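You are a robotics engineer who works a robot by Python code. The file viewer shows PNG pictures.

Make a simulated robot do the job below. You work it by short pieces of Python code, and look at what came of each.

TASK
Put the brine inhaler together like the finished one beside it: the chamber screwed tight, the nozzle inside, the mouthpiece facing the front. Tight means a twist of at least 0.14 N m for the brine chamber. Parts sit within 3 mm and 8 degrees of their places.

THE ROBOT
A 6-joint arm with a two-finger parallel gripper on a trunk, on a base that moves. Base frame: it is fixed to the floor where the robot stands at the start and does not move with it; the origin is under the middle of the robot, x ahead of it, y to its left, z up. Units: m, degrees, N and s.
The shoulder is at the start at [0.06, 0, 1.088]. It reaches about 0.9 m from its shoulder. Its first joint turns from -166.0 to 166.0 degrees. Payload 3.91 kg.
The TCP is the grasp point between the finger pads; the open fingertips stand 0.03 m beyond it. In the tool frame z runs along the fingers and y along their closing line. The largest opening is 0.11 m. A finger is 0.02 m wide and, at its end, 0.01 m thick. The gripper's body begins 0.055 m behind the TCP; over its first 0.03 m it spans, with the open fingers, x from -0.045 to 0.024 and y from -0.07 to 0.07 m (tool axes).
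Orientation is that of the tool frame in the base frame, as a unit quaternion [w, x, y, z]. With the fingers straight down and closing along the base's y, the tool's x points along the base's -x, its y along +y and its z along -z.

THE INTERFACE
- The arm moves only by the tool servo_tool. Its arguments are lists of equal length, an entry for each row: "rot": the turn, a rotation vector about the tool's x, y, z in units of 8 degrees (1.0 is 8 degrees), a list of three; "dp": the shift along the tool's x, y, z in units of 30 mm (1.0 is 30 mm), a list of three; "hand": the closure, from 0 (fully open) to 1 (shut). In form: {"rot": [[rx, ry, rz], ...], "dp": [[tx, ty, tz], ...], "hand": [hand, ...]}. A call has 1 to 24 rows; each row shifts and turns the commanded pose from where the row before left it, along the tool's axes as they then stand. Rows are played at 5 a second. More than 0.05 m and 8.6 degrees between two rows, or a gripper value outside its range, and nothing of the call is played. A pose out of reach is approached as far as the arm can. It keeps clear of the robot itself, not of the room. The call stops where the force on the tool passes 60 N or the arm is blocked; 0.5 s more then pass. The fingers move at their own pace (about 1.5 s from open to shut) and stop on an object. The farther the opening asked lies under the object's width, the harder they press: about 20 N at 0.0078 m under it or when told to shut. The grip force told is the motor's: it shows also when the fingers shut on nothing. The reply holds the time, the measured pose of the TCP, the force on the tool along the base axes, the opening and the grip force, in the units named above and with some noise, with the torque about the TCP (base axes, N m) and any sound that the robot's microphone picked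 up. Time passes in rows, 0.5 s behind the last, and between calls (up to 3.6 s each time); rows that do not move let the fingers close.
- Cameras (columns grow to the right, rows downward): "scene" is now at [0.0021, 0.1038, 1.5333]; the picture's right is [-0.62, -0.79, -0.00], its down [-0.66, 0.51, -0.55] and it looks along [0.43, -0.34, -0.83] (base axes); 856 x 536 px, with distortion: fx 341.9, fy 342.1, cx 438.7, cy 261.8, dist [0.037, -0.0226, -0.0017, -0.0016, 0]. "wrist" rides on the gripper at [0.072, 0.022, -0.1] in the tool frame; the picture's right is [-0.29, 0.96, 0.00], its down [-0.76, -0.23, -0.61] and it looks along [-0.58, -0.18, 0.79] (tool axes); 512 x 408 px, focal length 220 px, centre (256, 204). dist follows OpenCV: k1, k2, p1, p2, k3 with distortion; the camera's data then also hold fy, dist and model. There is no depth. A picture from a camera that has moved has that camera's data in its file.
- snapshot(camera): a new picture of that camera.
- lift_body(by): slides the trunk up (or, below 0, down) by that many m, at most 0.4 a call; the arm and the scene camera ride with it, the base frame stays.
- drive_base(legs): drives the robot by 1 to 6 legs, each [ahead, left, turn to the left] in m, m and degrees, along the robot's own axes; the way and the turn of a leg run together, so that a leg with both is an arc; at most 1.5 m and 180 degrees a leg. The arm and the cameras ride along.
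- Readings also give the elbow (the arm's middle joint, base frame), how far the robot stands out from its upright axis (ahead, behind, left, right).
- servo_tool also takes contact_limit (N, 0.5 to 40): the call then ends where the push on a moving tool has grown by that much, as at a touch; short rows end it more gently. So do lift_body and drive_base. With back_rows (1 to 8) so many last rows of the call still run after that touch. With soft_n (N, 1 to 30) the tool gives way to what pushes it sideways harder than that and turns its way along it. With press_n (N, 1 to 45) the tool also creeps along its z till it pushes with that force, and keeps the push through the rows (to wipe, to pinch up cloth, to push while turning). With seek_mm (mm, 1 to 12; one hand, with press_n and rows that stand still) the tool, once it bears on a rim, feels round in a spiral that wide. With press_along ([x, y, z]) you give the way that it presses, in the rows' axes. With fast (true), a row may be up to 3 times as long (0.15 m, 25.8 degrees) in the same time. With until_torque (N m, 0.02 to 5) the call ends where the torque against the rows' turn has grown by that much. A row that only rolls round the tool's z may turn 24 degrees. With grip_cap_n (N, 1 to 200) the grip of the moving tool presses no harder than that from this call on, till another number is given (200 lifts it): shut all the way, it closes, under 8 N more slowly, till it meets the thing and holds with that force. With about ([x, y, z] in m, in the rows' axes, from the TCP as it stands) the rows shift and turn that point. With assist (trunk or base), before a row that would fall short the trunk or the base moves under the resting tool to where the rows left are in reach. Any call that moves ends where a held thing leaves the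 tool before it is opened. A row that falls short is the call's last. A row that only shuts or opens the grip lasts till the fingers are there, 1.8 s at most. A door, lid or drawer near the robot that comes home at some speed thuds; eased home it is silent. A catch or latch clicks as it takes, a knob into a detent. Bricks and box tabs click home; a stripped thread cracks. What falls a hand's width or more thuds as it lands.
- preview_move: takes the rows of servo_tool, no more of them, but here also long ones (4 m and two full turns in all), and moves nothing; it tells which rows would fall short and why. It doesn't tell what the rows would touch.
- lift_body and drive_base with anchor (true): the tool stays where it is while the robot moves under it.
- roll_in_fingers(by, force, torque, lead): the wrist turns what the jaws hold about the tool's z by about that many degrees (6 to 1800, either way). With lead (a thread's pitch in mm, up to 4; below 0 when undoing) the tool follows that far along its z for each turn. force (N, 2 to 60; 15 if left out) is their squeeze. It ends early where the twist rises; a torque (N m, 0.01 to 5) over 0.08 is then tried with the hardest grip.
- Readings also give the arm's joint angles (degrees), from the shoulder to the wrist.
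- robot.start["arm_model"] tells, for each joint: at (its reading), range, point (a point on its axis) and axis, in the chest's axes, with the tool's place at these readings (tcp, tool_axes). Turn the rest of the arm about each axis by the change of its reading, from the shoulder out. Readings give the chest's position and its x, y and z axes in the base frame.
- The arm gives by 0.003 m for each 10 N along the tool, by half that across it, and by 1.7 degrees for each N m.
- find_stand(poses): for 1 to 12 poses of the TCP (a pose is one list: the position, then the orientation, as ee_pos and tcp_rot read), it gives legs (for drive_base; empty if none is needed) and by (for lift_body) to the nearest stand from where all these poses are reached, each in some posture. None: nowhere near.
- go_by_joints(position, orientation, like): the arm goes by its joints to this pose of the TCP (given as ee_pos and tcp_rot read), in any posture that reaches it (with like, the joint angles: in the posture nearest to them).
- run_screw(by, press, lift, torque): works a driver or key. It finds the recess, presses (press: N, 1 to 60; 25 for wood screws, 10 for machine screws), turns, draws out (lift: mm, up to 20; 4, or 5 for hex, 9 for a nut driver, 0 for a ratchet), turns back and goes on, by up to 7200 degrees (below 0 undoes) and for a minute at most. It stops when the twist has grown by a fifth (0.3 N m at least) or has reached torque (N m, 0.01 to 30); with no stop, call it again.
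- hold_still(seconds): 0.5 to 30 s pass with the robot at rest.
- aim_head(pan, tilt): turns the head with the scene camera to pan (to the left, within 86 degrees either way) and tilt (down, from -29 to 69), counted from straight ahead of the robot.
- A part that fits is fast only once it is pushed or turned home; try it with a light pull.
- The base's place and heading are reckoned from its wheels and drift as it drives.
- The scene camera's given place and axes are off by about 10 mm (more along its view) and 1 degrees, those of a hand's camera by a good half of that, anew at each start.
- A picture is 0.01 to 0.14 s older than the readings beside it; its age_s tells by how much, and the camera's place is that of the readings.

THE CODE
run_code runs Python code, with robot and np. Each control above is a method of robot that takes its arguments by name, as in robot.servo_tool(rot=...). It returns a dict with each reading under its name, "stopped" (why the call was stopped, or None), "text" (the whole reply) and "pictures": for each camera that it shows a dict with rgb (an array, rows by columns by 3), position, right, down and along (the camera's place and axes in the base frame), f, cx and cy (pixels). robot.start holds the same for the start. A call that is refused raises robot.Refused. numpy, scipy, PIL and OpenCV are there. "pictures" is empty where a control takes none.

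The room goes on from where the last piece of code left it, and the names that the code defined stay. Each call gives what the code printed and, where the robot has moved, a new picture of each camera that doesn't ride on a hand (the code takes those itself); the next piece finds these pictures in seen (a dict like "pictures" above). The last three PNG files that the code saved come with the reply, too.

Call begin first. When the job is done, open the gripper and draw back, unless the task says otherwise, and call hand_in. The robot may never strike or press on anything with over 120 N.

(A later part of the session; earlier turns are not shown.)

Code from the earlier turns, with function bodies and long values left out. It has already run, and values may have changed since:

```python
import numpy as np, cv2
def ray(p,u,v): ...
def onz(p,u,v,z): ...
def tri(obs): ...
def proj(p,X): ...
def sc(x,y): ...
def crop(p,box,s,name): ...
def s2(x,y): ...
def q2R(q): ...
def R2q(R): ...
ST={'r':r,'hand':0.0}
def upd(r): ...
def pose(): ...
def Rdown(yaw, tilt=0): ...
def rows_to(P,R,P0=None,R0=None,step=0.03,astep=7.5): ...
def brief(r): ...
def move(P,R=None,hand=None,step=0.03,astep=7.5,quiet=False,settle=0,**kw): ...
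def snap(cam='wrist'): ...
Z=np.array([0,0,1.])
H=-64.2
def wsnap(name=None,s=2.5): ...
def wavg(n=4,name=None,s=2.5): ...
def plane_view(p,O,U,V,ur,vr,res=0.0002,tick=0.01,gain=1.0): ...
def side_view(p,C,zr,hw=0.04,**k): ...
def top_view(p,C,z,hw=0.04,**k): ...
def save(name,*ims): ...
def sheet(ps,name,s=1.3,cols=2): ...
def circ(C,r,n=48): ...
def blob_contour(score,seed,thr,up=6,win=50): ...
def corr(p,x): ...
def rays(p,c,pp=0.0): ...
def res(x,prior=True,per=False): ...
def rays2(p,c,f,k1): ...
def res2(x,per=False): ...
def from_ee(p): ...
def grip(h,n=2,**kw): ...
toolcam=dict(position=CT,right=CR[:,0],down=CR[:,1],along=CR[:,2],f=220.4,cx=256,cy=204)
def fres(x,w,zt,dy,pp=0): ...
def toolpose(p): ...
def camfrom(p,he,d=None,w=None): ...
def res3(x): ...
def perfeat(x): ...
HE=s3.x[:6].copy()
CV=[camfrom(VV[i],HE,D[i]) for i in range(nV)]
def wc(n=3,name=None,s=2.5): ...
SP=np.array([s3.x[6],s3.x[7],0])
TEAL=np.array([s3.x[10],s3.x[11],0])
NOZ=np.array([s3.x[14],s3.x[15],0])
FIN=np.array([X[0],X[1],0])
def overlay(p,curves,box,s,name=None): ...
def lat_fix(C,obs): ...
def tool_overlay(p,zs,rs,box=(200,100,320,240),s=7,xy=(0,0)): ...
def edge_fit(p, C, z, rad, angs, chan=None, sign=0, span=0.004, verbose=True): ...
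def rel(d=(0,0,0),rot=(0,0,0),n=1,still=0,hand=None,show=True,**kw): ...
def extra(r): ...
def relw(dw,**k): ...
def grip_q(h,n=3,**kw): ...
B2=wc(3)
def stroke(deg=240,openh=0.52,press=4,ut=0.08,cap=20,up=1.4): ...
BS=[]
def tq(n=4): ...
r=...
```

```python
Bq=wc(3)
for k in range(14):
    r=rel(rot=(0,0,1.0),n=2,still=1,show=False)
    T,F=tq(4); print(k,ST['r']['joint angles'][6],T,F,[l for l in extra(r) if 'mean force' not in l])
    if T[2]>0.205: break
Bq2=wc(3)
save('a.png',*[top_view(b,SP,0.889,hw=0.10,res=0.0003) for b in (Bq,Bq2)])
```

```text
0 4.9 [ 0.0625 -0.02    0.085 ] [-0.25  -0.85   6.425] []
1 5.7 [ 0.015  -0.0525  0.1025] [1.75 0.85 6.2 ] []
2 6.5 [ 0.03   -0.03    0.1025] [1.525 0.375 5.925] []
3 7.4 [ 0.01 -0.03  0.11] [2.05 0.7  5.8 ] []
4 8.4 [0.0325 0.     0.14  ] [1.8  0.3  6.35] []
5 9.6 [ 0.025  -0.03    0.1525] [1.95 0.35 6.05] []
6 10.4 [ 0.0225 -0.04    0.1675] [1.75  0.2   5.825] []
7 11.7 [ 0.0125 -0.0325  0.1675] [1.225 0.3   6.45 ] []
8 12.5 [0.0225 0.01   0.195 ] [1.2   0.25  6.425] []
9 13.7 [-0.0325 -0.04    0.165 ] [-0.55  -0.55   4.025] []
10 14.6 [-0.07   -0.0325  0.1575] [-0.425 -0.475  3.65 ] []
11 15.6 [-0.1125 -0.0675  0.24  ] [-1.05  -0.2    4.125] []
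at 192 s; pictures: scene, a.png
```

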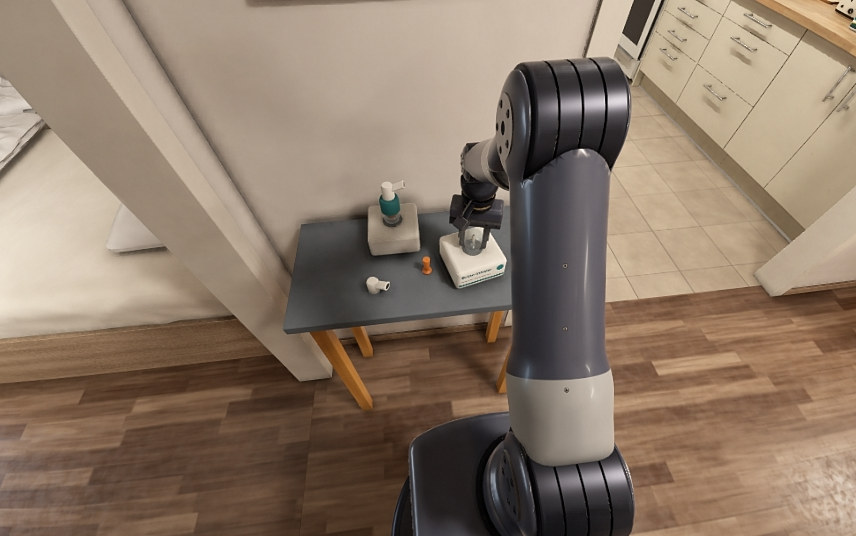

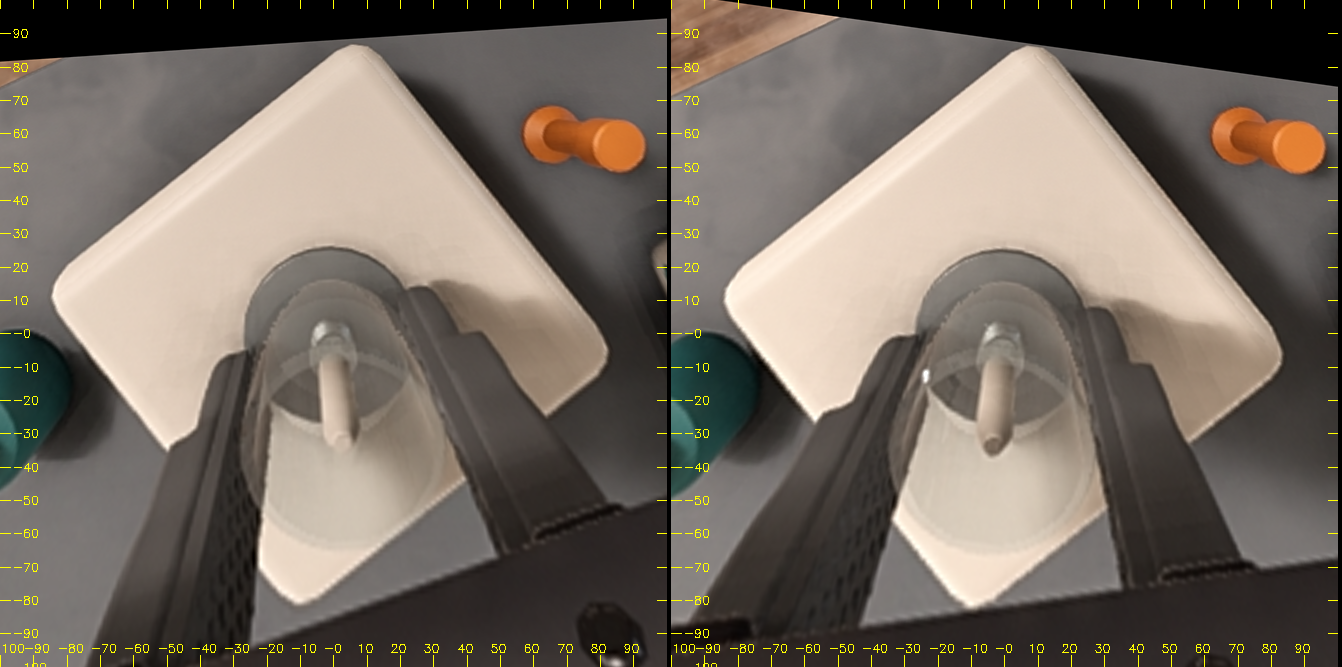

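```python
print(tq(6))
r=grip(0.4,3)
print(tq(6))
P,R=pose()
r=move(P+Z*0.06,R,step=0.015,settle=1)
A=wc(4); SPc=edge_fit(A,SP,0.8915,0.0261,np.arange(-100,101,5),sign=1)
r=move(SP+Z*0.99,Rdown(H+80),settle=2)
B=wc(4); c=edge_fit(B,SP,0.8915,0.0261,np.arange(-100,101,5),sign=1)
save('a.png',*[side_view(p,SP,(0.86,0.98),hw=0.03,res=0.00012) for p in (A,B)])
```

```text
(array([-0.0417, -0.0667,  0.1717]), array([-0.6667, -0.2   ,  3.5833]))
t=196.7 pos=[0.5627, -0.2375, 0.9296] q=[0.002, 0.652, 0.758, 0.004] F=[0.1, 0.7, -0.3] T=[0.01, -0.02, -0.01] op=0.0664 gf=0.1 J=[1.2, 46.7, 0.0, 80.0, 0.5, 53.1, 15.8] stop=None
(array([ 0.0067,  0.0017, -0.0033]), array([ 0.3667, -0.0833,  0.05  ]))
t=201.3 pos=[0.5618, -0.2389, 0.9891] q=[0.002, 0.652, 0.758, 0.004] F=[-0.4, 0.9, -0.8] T=[0.03, 0.0, 0.01] op=0.0664 gf=0.1 J=[1.2, 41.0, 0.0, 77.7, 0.5, 61.1, 15.9] stop=None
centre [ 0.5617 -0.2382] r 0.02585 res 0.08 in tool [ 0.9352 -0.7184 97.5745]
t=204.3 pos=[0.5641, -0.2387, 0.99] q=[-0.001, -0.136, 0.991, 0.001] F=[-0.9, 0.3, -0.8] T=[0.0, -0.02, -0.02] op=0.0664 gf=0.1 J=[0.8, 41.1, 0.0, 77.4, -0.1, 61.6, -80.6] stop=None
centre [ 0.5625 -0.2386] r 0.02576 res 0.06 in tool [ 1.8116  0.1501 98.3291]
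at 204 s; pictures: scene, a.png
```

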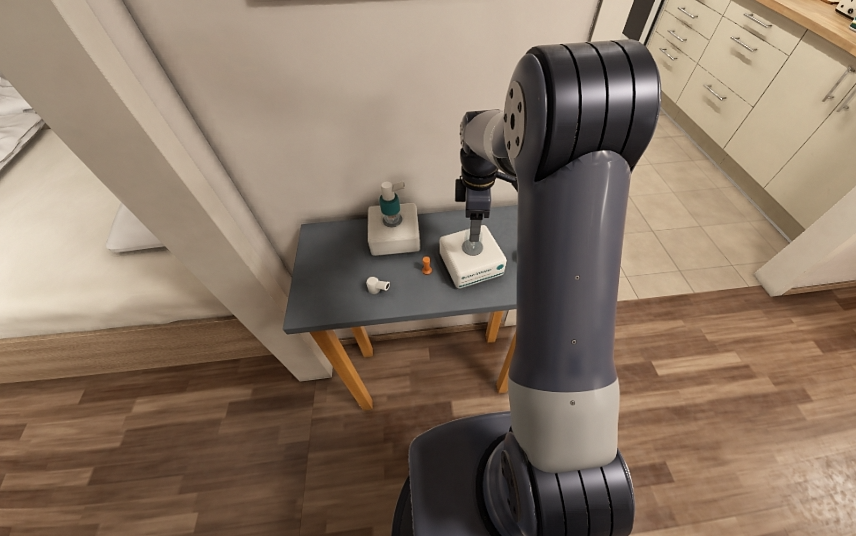

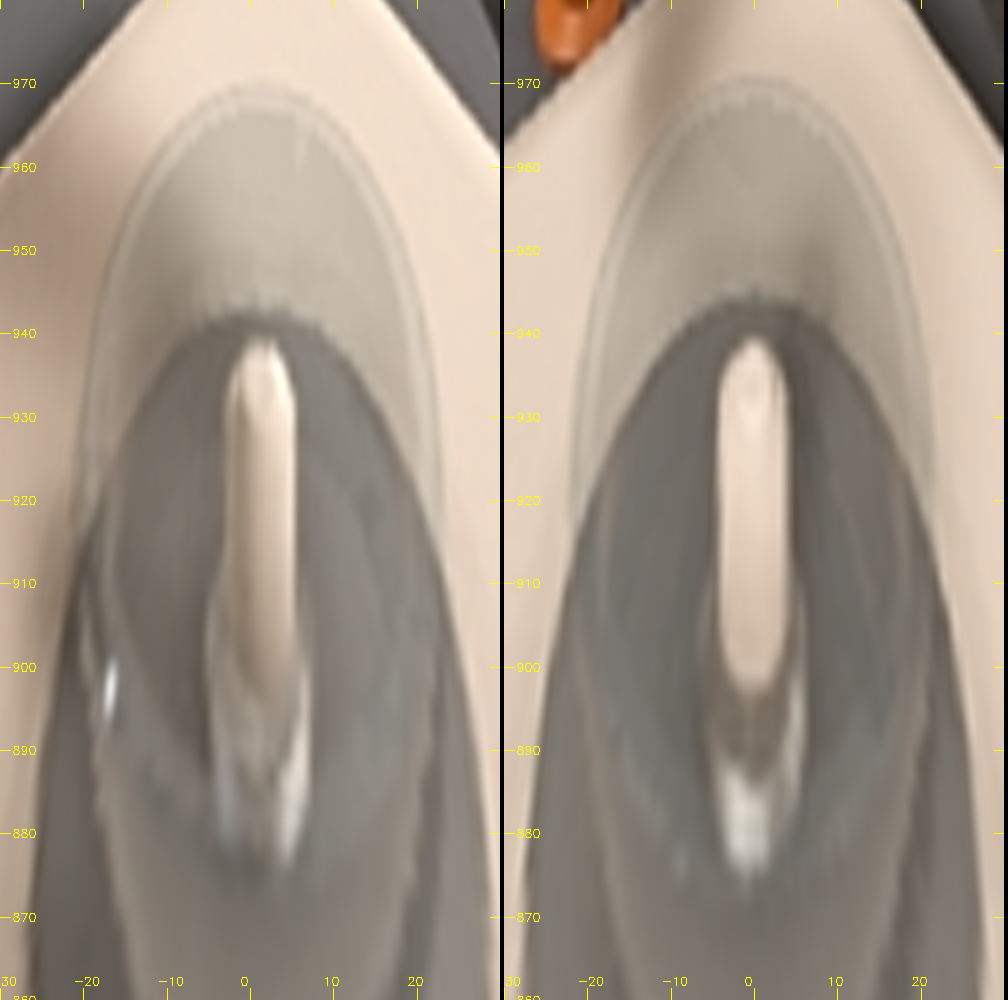

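```python
SP=np.array([0.5624,-0.2385,0])
r=move(NOZ+Z*0.99,Rdown(H+45),hand=0.62,quiet=True)
r=move(NOZ+Z*0.925,Rdown(H+45),step=0.015,settle=2)
A=wc(4)
r=move(NOZ+Z*0.925,Rdown(H-35),settle=2)
B=wc(4)
save('a.png',*[side_view(p,NOZ,(0.79,0.90),hw=0.02,res=0.00012) for p in (A,B)],*[top_view(p,NOZ,0.868,hw=0.015,res=0.0001) for p in (A,B)])
```

```text
t=207.6 pos=[0.6637, -0.1863, 0.9254] q=[0.001, 0.166, 0.986, 0.001] F=[-0.1, -0.2, -0.5] T=[-0.01, 0.0, -0.01] op=0.0411 gf=0.0 J=[-11.9, 48.2, 0.0, 78.0, 0.3, 53.8, -33.3] stop=None
t=210.3 pos=[0.6624, -0.185, 0.9261] q=[0.0, 0.762, 0.647, 0.0] F=[0.4, 0.1, 0.6] T=[0.03, 0.0, -0.02] op=0.0411 gf=0.1 J=[-11.9, 48.0, 0.0, 78.3, 0.0, 53.7, 47.0] stop=None
at 210 s; pictures: scene, a.png
```

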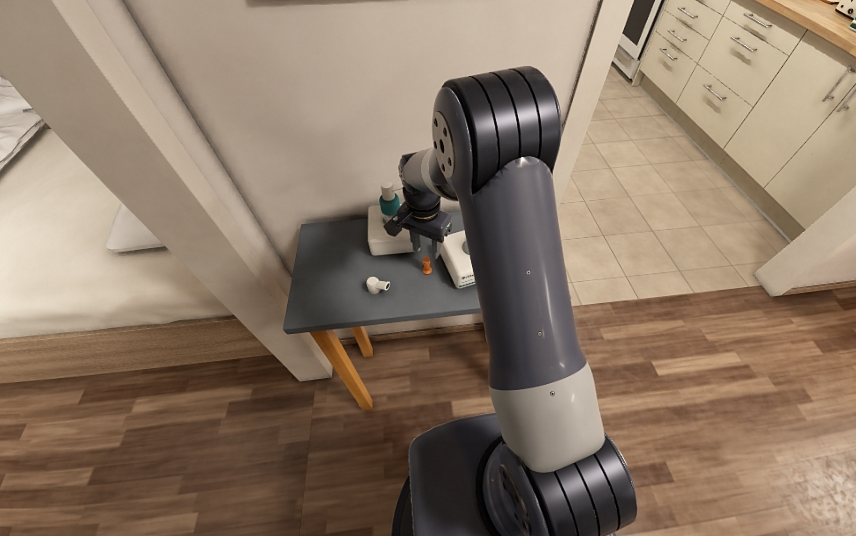

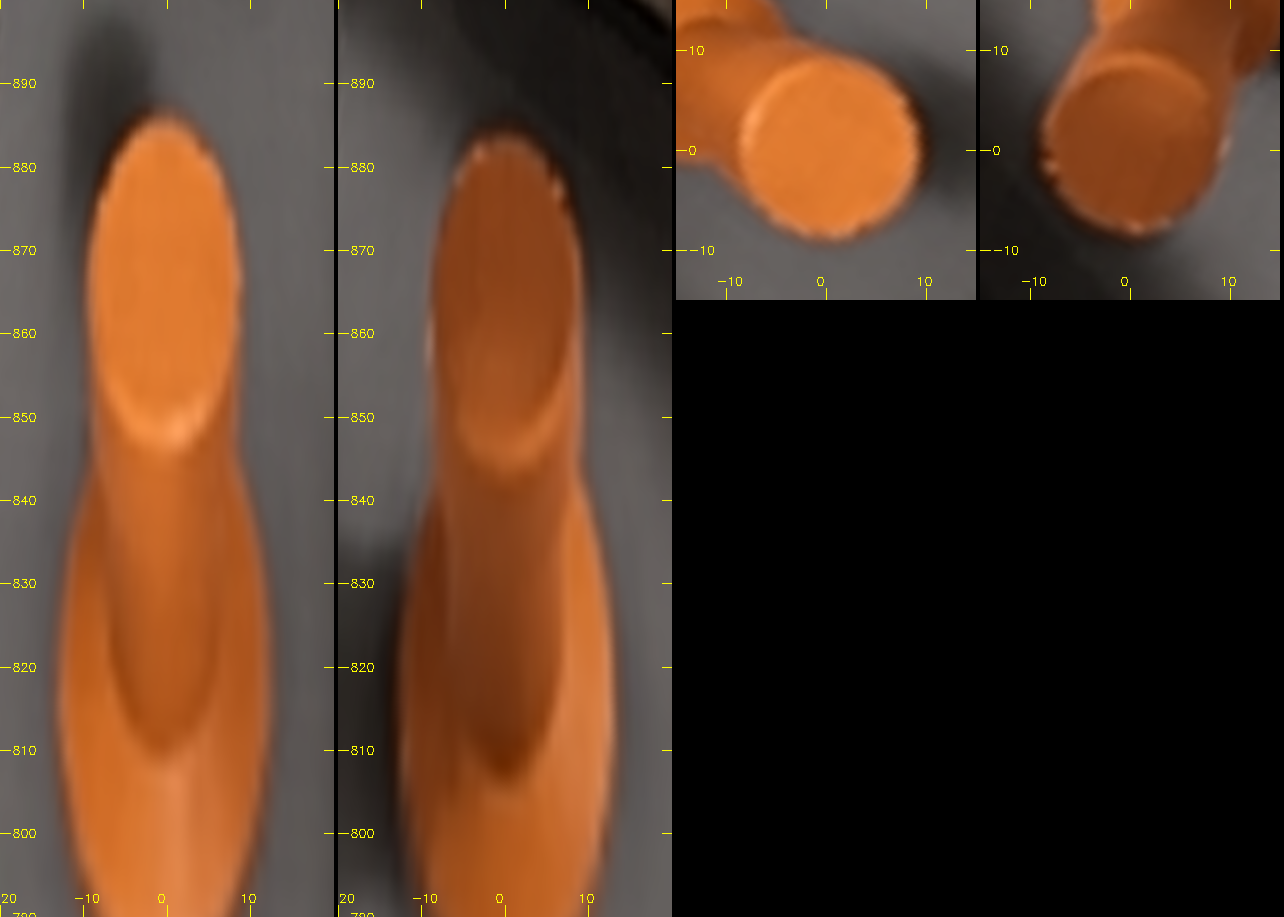

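```python
NOZ=NOZ+np.array([0.0003,0.0004,0])
r=move(NOZ+Z*0.92,Rdown(H),quiet=True)
r=move(NOZ+Z*0.8835,Rdown(H),step=0.008,settle=2,contact_limit=4)
A=wc(4)
orange=lambda im: im[...,0]-im[...,2]
c=edge_fit(A,NOZ,0.8675,0.009,np.arange(80,281,8),chan=orange,sign=-1,span=0.003)
c2=edge_fit(A,NOZ,0.8225,0.0125,np.arange(-80,81,8),chan=orange,sign=-1,span=0.003)
zt=A['tP'][2]
save('a.png',tool_overlay(A,[zt-0.8675,zt-0.8225],[0.009,0.0125],s=8,box=(210,125,310,225)))
```

```text
t=214.0 pos=[0.6635, -0.1853, 0.8833] q=[0.0, 0.533, 0.846, 0.0] F=[-0.6, 0.4, -0.1] T=[-0.01, 0.0, -0.01] op=0.0411 gf=0.0 J=[-12.1, 52.4, 0.0, 78.9, 0.0, 48.7, 12.2] stop=None
centre [ 0.6631 -0.1855] r 0.00887 res 0.08 in tool [-0.4424 -0.0976 15.819 ]
centre [ 0.663  -0.1855] r 0.01234 res 0.07 in tool [-0.5455 -0.1743 60.819 ]
at 214 s; pictures: scene, a.png
```

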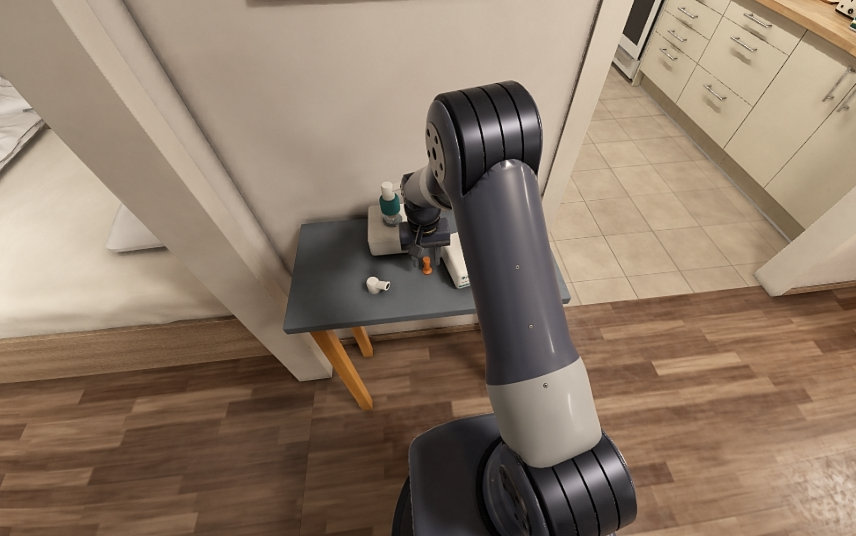

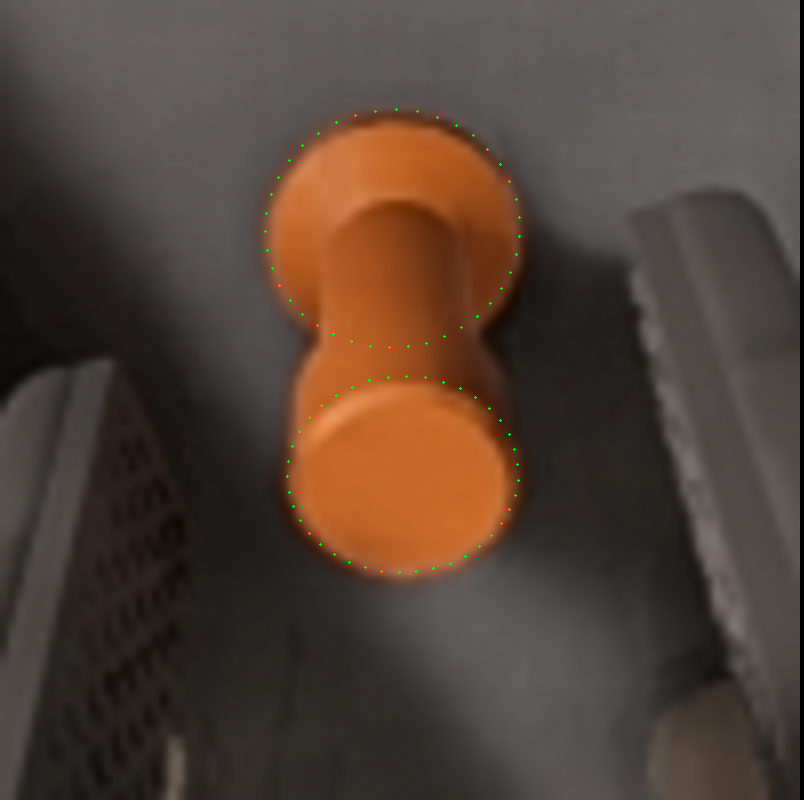

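```python
r=grip(0.77,2); r=grip(1.0,4,grip_cap_n=14)
A=wc(3); Zn=A['tP'][2]
def in_tool(p,z,rad,angs,xy=(0,0),**k):
    # circle fit in the tool frame (held part)
    q=corr(toolcam,HE); q['rgb']=p['rgb']; q['tP']=np.zeros(3); q['tR']=np.eye(3)
    return edge_fit(q,[xy[0],xy[1],z],z,rad,angs,**k)
zN=Zn-0.8225
in_tool(A,zN,0.0125,np.arange(-80,81,8),chan=orange,sign=-1,span=0.003)
P,R=pose()
r=move(P+Z*0.135,R,step=0.02,quiet=True)
r=move(SP+Z*(0.945+zN),Rdown(H),step=0.02,settle=2)
B=wc(4)
in_tool(B,zN,0.0125,np.arange(-80,81,8),chan=orange,sign=-1,span=0.003)
c=edge_fit(B,SP,0.8915,0.0261,np.arange(-100,101,5),sign=1)
zt=B['tP'][2]
save('a.png',tool_overlay(B,[zN,zt-0.934,zt-0.934],[0.0125,0.021,0.002],s=8,box=(205,105,315,225)))
```

```text
t=214.8 pos=[0.6632, -0.1852, 0.8835] q=[-0.001, 0.532, 0.847, 0.0] F=[0.2, 0.2, -0.5] T=[0.01, 0.01, -0.01] op=0.0255 gf=0.1 J=[-12.1, 52.4, 0.0, 78.9, 0.0, 48.8, 12.2] stop=None
t=216.4 pos=[0.6635, -0.1852, 0.8833] q=[0.001, 0.532, 0.847, -0.003] F=[0.2, -0.3, 0.4] T=[0.0, -0.01, 0.05] op=0.0169 gf=12.3 J=[-12.2, 52.3, 0.0, 79.1, -0.4, 48.4, 12.6] stop=None
centre [-0.0005  0.    ] r 0.01234 res 0.08 in tool [-0.518   0.0301 60.5859]
t=220.2 pos=[0.5618, -0.2383, 1.0051] q=[-0.002, 0.532, 0.847, 0.0] F=[-0.6, -0.3, 0.5] T=[-0.02, -0.01, 0.04] op=0.0169 gf=12.6 J=[1.0, 39.8, 0.0, 76.7, -0.1, 63.8, -0.9] stop=None
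centre [-0.      0.0002] r 0.01213 res 0.06 in tool [-0.0408  0.2146 60.5859]
centre [ 0.5616 -0.2389] r 0.0258 res 0.1 in tool [ -1.0043  -0.1658 112.4487]
at 220 s; pictures: scene, a.png
```

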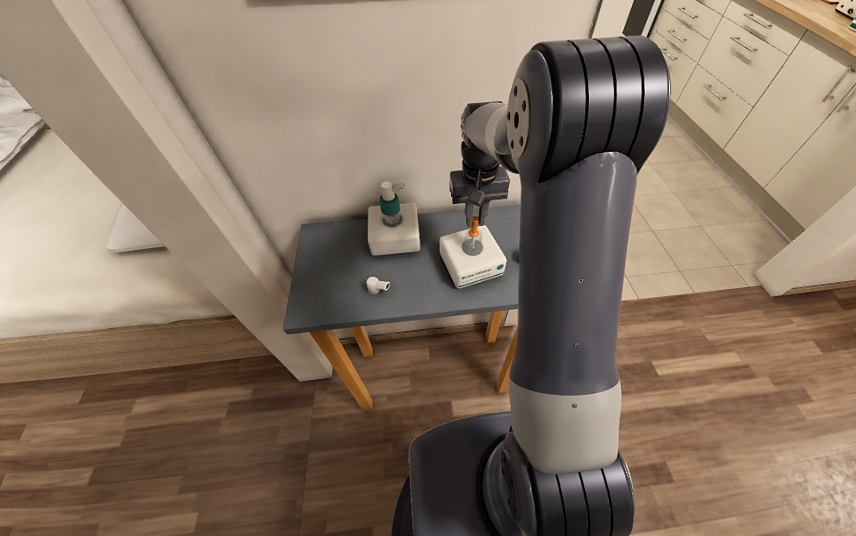

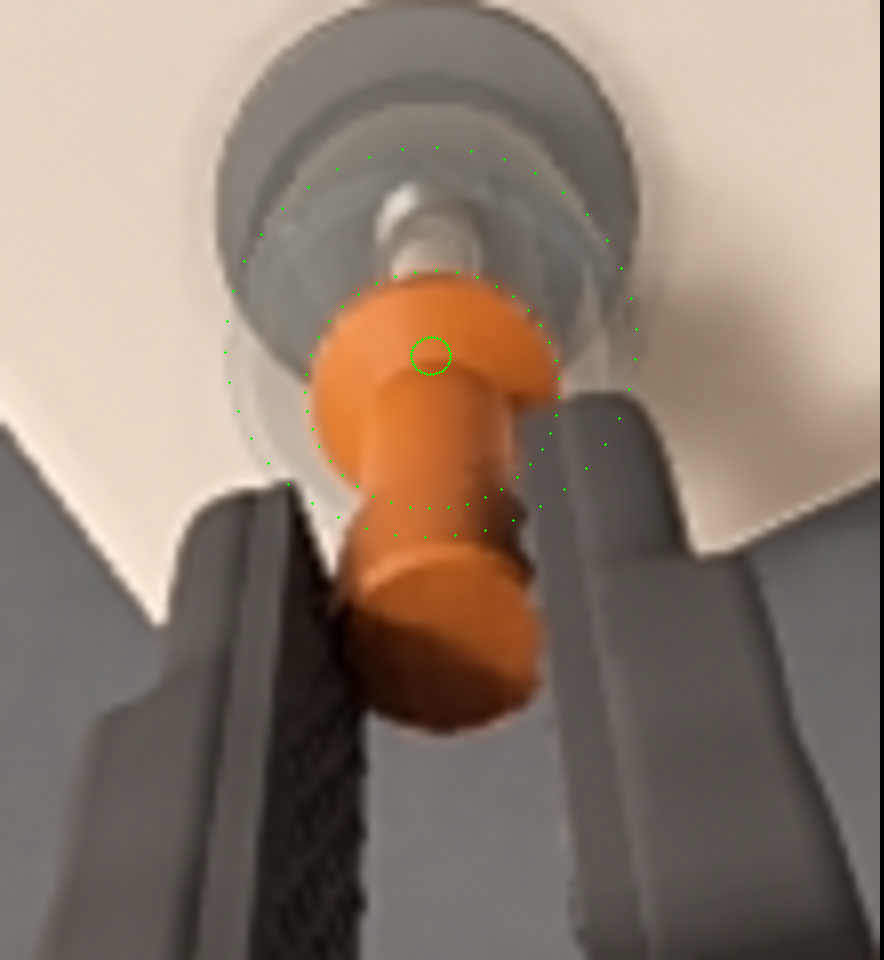

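```python
r=rel((-0.6,-0.3,6),n=3,still=2)
B=wc(3); c=edge_fit(B,SP,0.8915,0.0261,np.arange(-100,101,5),sign=1)
r=rel((0,0,34),n=22,contact_limit=3)
B=wc(3); c=edge_fit(B,SP,0.8915,0.0261,np.arange(-100,101,5),sign=1)
in_tool(B,zN,0.0125,np.arange(-80,81,8),chan=orange,sign=-1,span=0.003)
print(tq(2))
save('a.png',tool_overlay(B,[zN],[0.0125],s=8,box=(205,105,315,225)))
```

```text
t=221.5 pos=[0.5612, -0.2387, 0.9981] q=[-0.002, 0.533, 0.846, 0.0] F=[0.6, -0.5, -0.8] T=[-0.02, -0.01, 0.01] op=0.0169 gf=12.0 J=[1.0, 40.4, 0.0, 77.0, -0.1, 63.0, -0.9] stop=None
    mean force: [0.21, -0.11, 0.18]
centre [ 0.5617 -0.239 ] r 0.02583 res 0.1 in tool [ -0.3018   0.4842 106.6695]
t=226.0 pos=[0.5624, -0.2373, 0.9708] q=[-0.002, 0.533, 0.846, 0.0] F=[-0.5, 0.4, 2.0] T=[-0.02, 0.01, -0.02] op=0.0169 gf=12.1 J=[0.9, 42.6, 0.0, 78.4, -0.1, 59.2, -0.8] stop=stopped in row 20: the force on the tool changed by as much as was asked; the commanded pose now lies on the row's line, as far along as the tool got
centre [ 0.5617 -0.2381] r 0.02574 res 0.07 in tool [-0.5372 -0.1904 79.6002]
centre [0.0001 0.0001] r 0.01206 res 0.11 in tool [ 0.0691  0.1453 60.5859]
(array([ 0.06 , -0.015, -0.01 ]), array([-0.45,  1.55, -1.1 ]))
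at 227 s; pictures: scene, a.png
```

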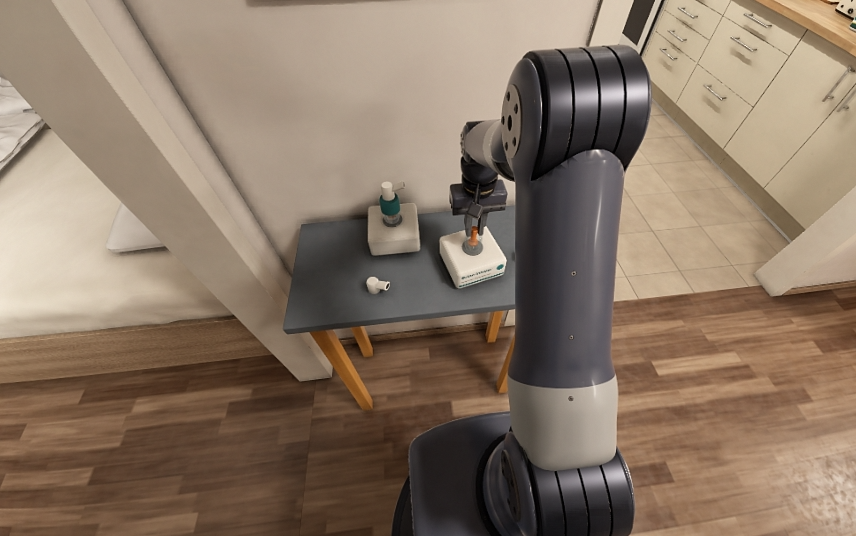

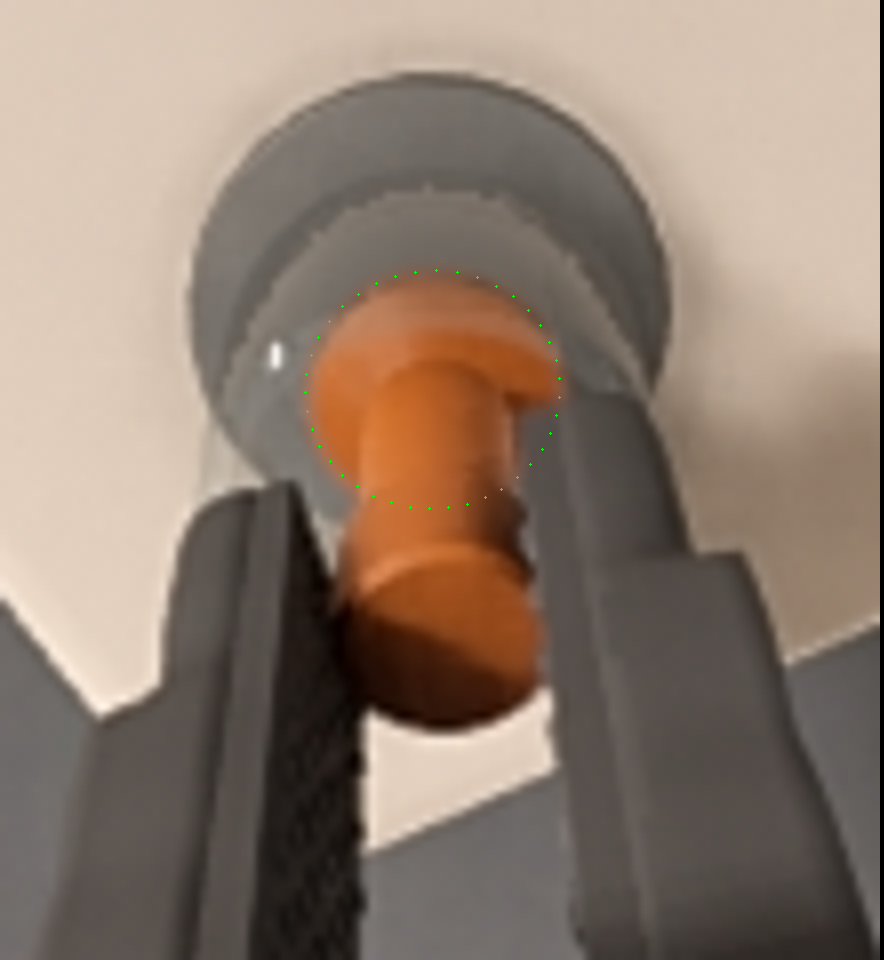

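```python
r=rel(n=1,still=7,press_n=8)
B=wc(3); in_tool(B,zN,0.0125,np.arange(-80,81,8),chan=orange,sign=-1,span=0.003); c=edge_fit(B,SP,0.8915,0.0261,np.arange(-100,101,5),sign=1)
r=rel((0,0,-4),n=4,still=3)
B2=wc(3); in_tool(B2,zN,0.0125,np.arange(-80,81,8),chan=orange,sign=-1,span=0.003); c=edge_fit(B2,SP,0.8915,0.0261,np.arange(-100,101,5),sign=1)
save('a.png',*[tool_overlay(b,[zN],[0.0125],s=6,box=(205,105,315,225)) for b in (B,B2)])
```

```text
t=228.8 pos=[0.5622, -0.2374, 0.9707] q=[-0.002, 0.532, 0.847, -0.001] F=[-2.0, 1.2, 8.1] T=[-0.01, 0.03, 0.01] op=0.0169 gf=11.9 J=[1.0, 42.7, 0.0, 78.4, -0.2, 59.1, -0.8] stop=None
    mean force: [-1.33, 1.14, 7.31]
centre [0.0001 0.0001] r 0.01204 res 0.08 in tool [ 0.129   0.1306 60.5859]
centre [ 0.5619 -0.2379] r 0.02578 res 0.08 in tool [-0.4497  0.0636 79.7311]
t=230.2 pos=[0.5624, -0.2377, 0.9708] q=[-0.005, 0.532, 0.847, 0.001] F=[-1.7, 2.0, 1.9] T=[0.09, 0.07, 0.0] op=0.0169 gf=12.2 J=[1.0, 42.8, 0.0, 78.1, -0.2, 59.5, -0.8] stop=None
    mean force: [-1.77, 2.34, 1.37]
centre [0.0001 0.0001] r 0.01206 res 0.05 in tool [ 0.0767  0.1203 60.5859]
centre [ 0.5617 -0.2381] r 0.02583 res 0.06 in tool [-0.6826 -0.003  80.106 ]
at 230 s; pictures: scene, a.png
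```

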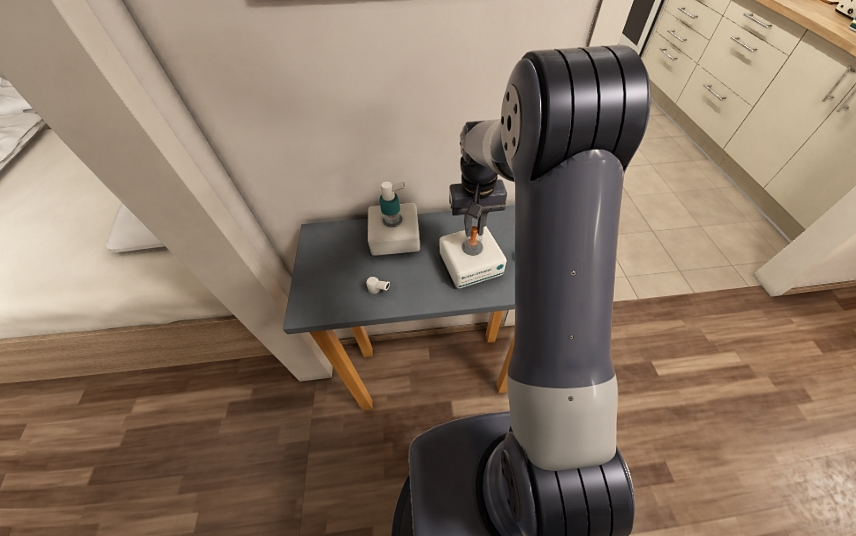

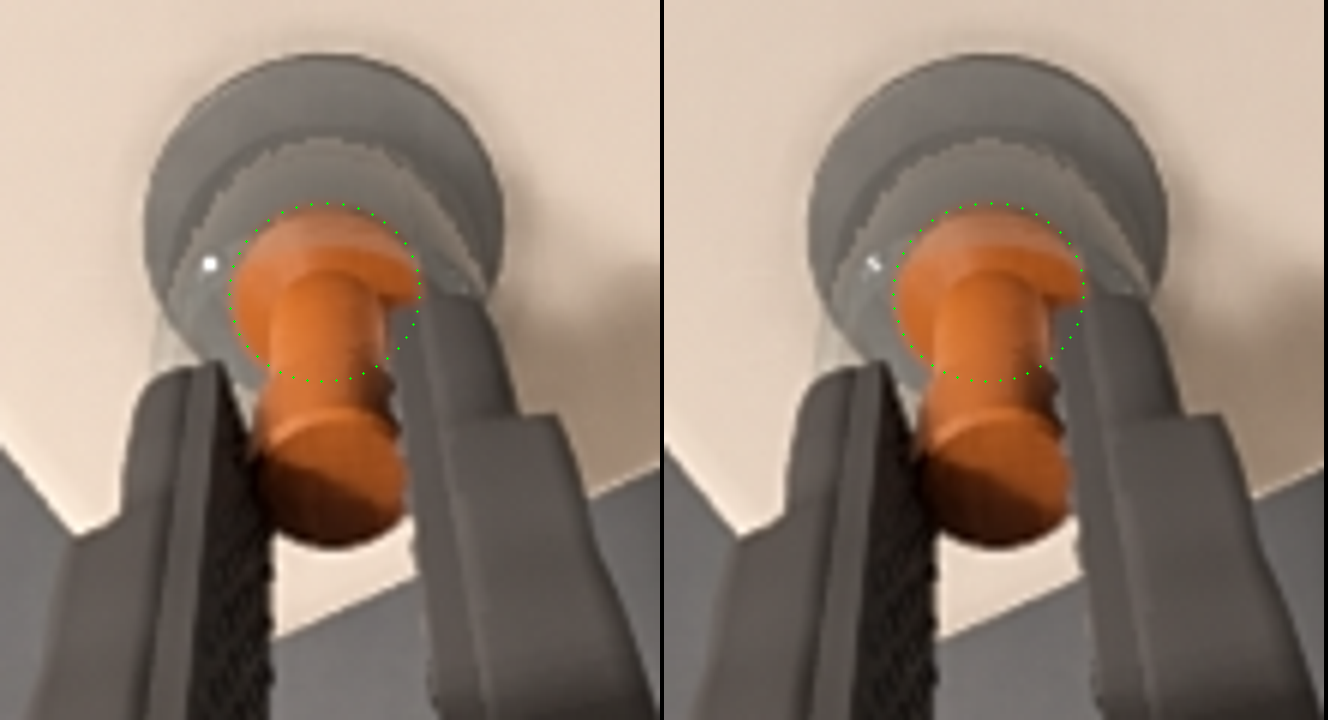

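```python
r=rel((0,0,-1.5),n=2,still=3)
r=rel((0,0,-1.0),n=2,still=3)
```

```text
t=231.3 pos=[0.5623, -0.2377, 0.9719] q=[-0.006, 0.532, 0.847, 0.002] F=[-2.2, 1.1, -1.0] T=[0.06, 0.07, -0.02] op=0.0169 gf=12.1 J=[0.9, 42.7, 0.0, 78.0, -0.2, 59.8, -0.8] stop=None
    mean force: [-1.97, 1.96, -0.63]
t=232.4 pos=[0.5616, -0.2384, 0.9747] q=[-0.004, 0.532, 0.847, 0.002] F=[-1.5, 1.6, 0.3] T=[0.09, 0.07, 0.0] op=0.0169 gf=12.5 J=[1.0, 42.5, 0.0, 78.0, -0.1, 59.9, -0.9] stop=None
    mean force: [-0.73, 0.86, 0.07]
at 232 s; pictures: scene
```

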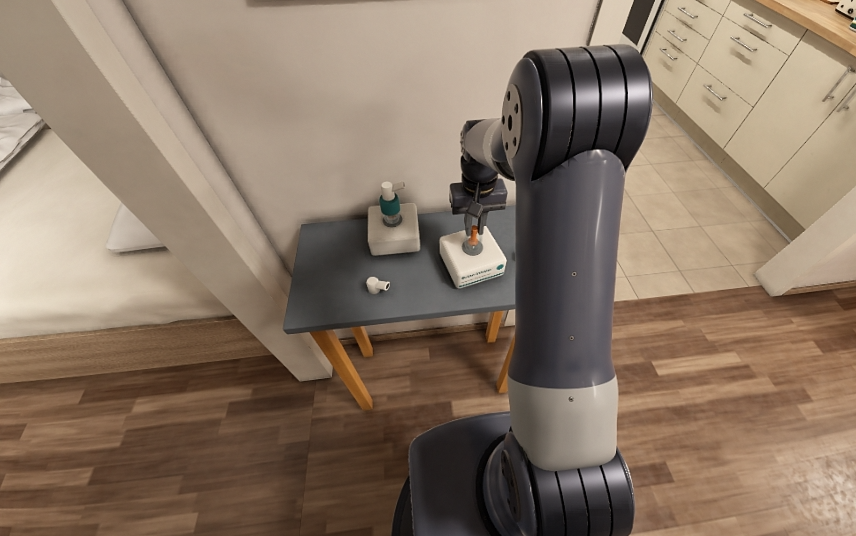

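```python
r=rel((0,0,7),n=7,contact_limit=3)
r=grip(0.62,3)
P,R=pose()
r=move(P+Z*0.05,R,step=0.015,quiet=True)
def hd(y): return np.array([np.cos(np.radians(y)),np.sin(np.radians(y)),0])
y=H+30
r=move(SP-0.07*hd(y)+Z*1.03,Rdown(y,15),hand=0.2,quiet=True)
rot,dp=rows_to(SP-0.09*hd(y)+Z*0.985,Rdown(y,45),step=0.02)
print(robot.preview_move(rot=rot,dp=dp,hand=[0.2]*len(rot))['text'])
r=move(SP-0.09*hd(y)+Z*0.985,Rdown(y,45),step=0.02,settle=2)
A=wc(4,'b.png')
save('a.png',side_view(CV[8],FIN,(0.87,0.97),hw=0.035,res=0.00011),side_view(A,SP,(0.87,0.97),hw=0.035,res=0.00011))
print(CV[8]['position']-FIN,A['position']-SP)
```

```text
t=233.9 pos=[0.5614, -0.2388, 0.9716] q=[-0.003, 0.532, 0.847, 0.001] F=[0.0, 0.9, -0.5] T=[0.04, -0.02, -0.02] op=0.0169 gf=12.6 J=[1.1, 42.6, 0.0, 78.4, 0.0, 59.3, -1.0] stop=stopped in row 5: the force on the tool changed by as much as was asked; the commanded pose now lies on the row's line, as far along as the tool got
t=235.0 pos=[0.5629, -0.2384, 0.9722] q=[-0.004, 0.532, 0.847, 0.001] F=[-0.2, 0.3, 0.1] T=[0.01, 0.01, -0.01] op=0.0422 gf=0.2 J=[1.0, 42.6, 0.0, 78.3, -0.1, 59.5, -0.9] stop=None
every row is in reach
t=239.5 pos=[0.4891, -0.1873, 0.9842] q=[0.365, 0.274, 0.882, -0.112] F=[-0.3, -0.3, 0.6] T=[0.02, 0.0, -0.03] op=0.0878 gf=0.1 J=[23.1, 28.9, 0.0, 115.8, 83.8, 34.7, -125.5] stop=None
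[-0.0831  0.2031  1.0058] [-0.1641  0.1343  1.0054]
at 240 s; pictures: scene, b.png, a.png
```

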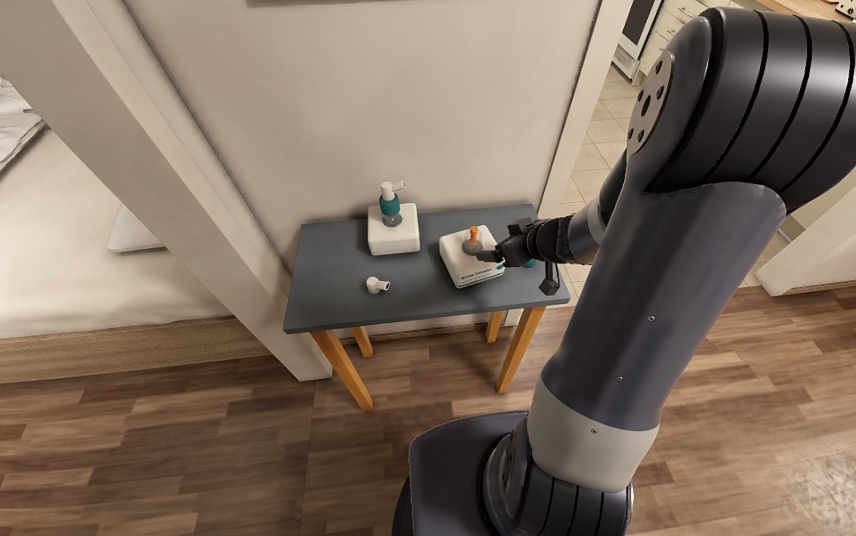

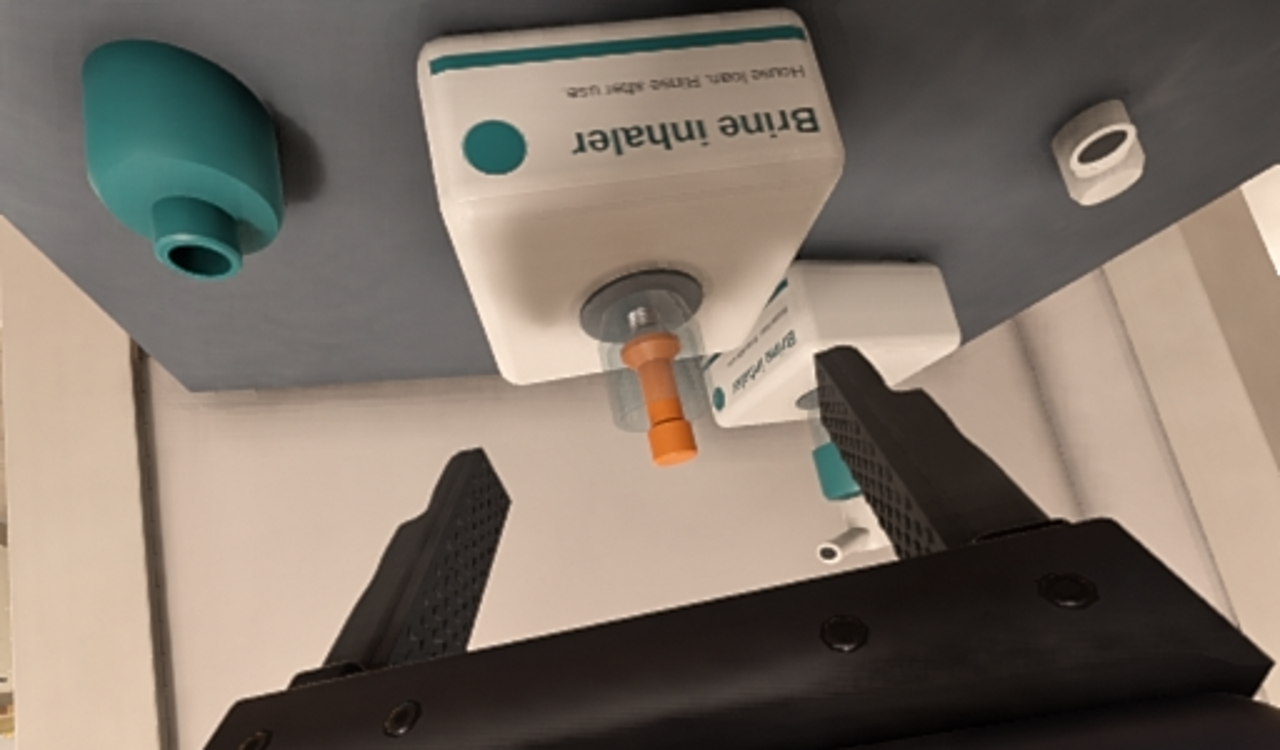

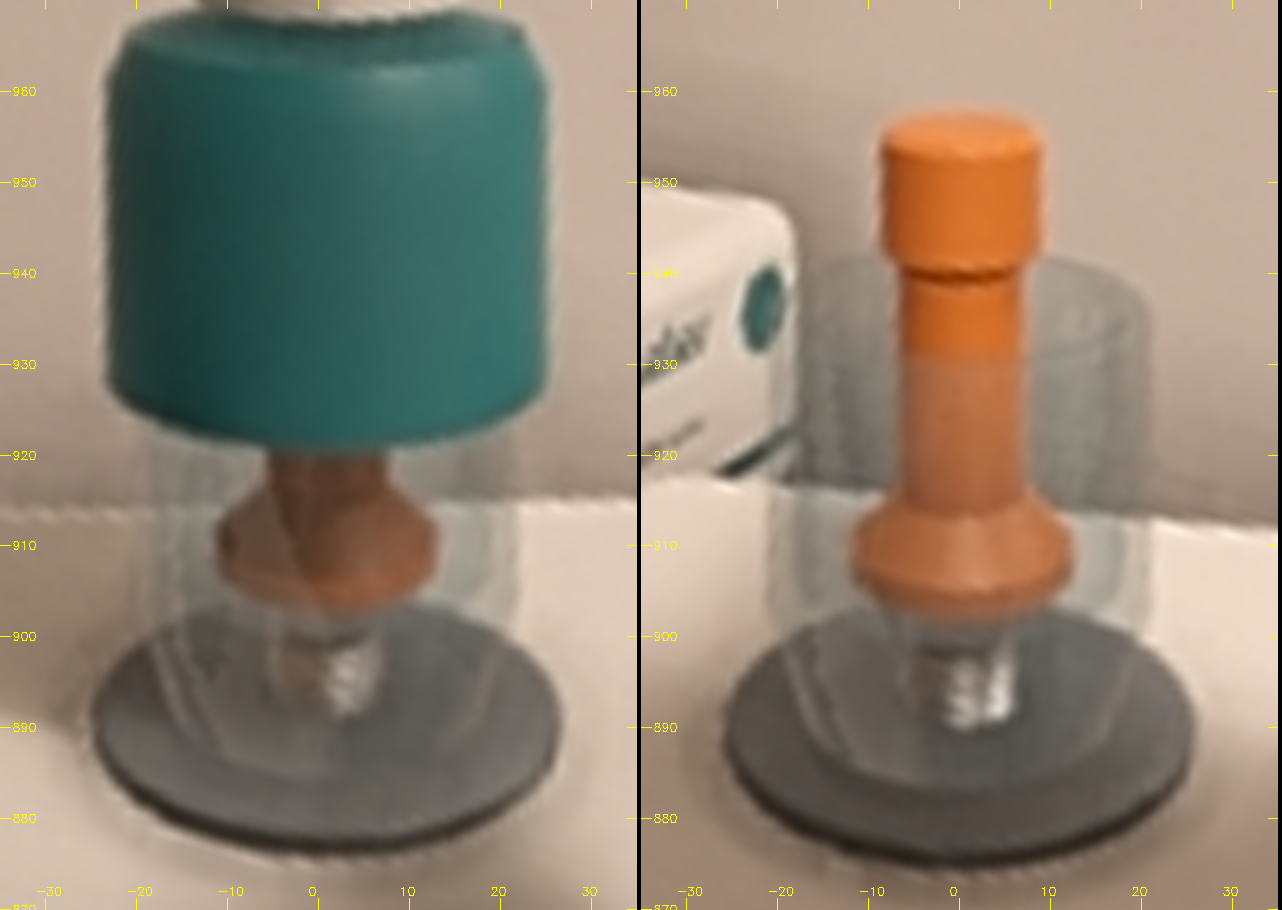

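```python
r=move(SP-0.09*hd(y)+Z*1.03,Rdown(y,15),step=0.02,quiet=True)
r=move(TEAL+Z*1.0,Rdown(H+40),hand=0.3,quiet=True)
r=move(TEAL+Z*0.935,Rdown(H+40),step=0.015,settle=2)
A=wc(4)
r=move(TEAL+Z*0.935,Rdown(H-20),settle=2)
B=wc(4)
tealc=lambda im: im[...,1]-im[...,0]
green=lambda im: im[...,1]
for p in (A,B):
    edge_fit(p,TEAL,0.8762,0.0072,np.arange(0,360,10),chan=green,sign=1,span=0.0025)
save('a.png',*[side_view(p,TEAL,(0.77,0.92),hw=0.03,res=0.00018) for p in (A,B)],*[top_view(p,TEAL,0.8762,hw=0.015,res=0.0001) for p in (A,B)])
```

```text
t=244.0 pos=[0.4276, -0.2962, 0.9349] q=[0.001, 0.209, 0.978, 0.002] F=[-0.5, -0.1, 0.1] T=[-0.01, 0.02, 0.01] op=0.077 gf=0.0 J=[17.5, 48.2, 0.0, 75.8, 0.2, 56.2, -57.6] stop=None
t=246.3 pos=[0.4274, -0.2961, 0.9353] q=[0.0, 0.672, 0.741, -0.001] F=[0.2, -0.5, -0.4] T=[-0.02, -0.03, 0.03] op=0.077 gf=0.0 J=[17.4, 48.0, 0.0, 76.0, -0.1, 55.9, 2.9] stop=None
centre [ 0.4254 -0.2968] r 0.00745 res 0.11 in tool [ 2.1037 -2.3624 58.3492]
centre [ 0.4266 -0.296 ] r 0.00757 res 0.05 in tool [-0.422  -1.5782 58.7515]
at 246 s; pictures: scene, a.png
```

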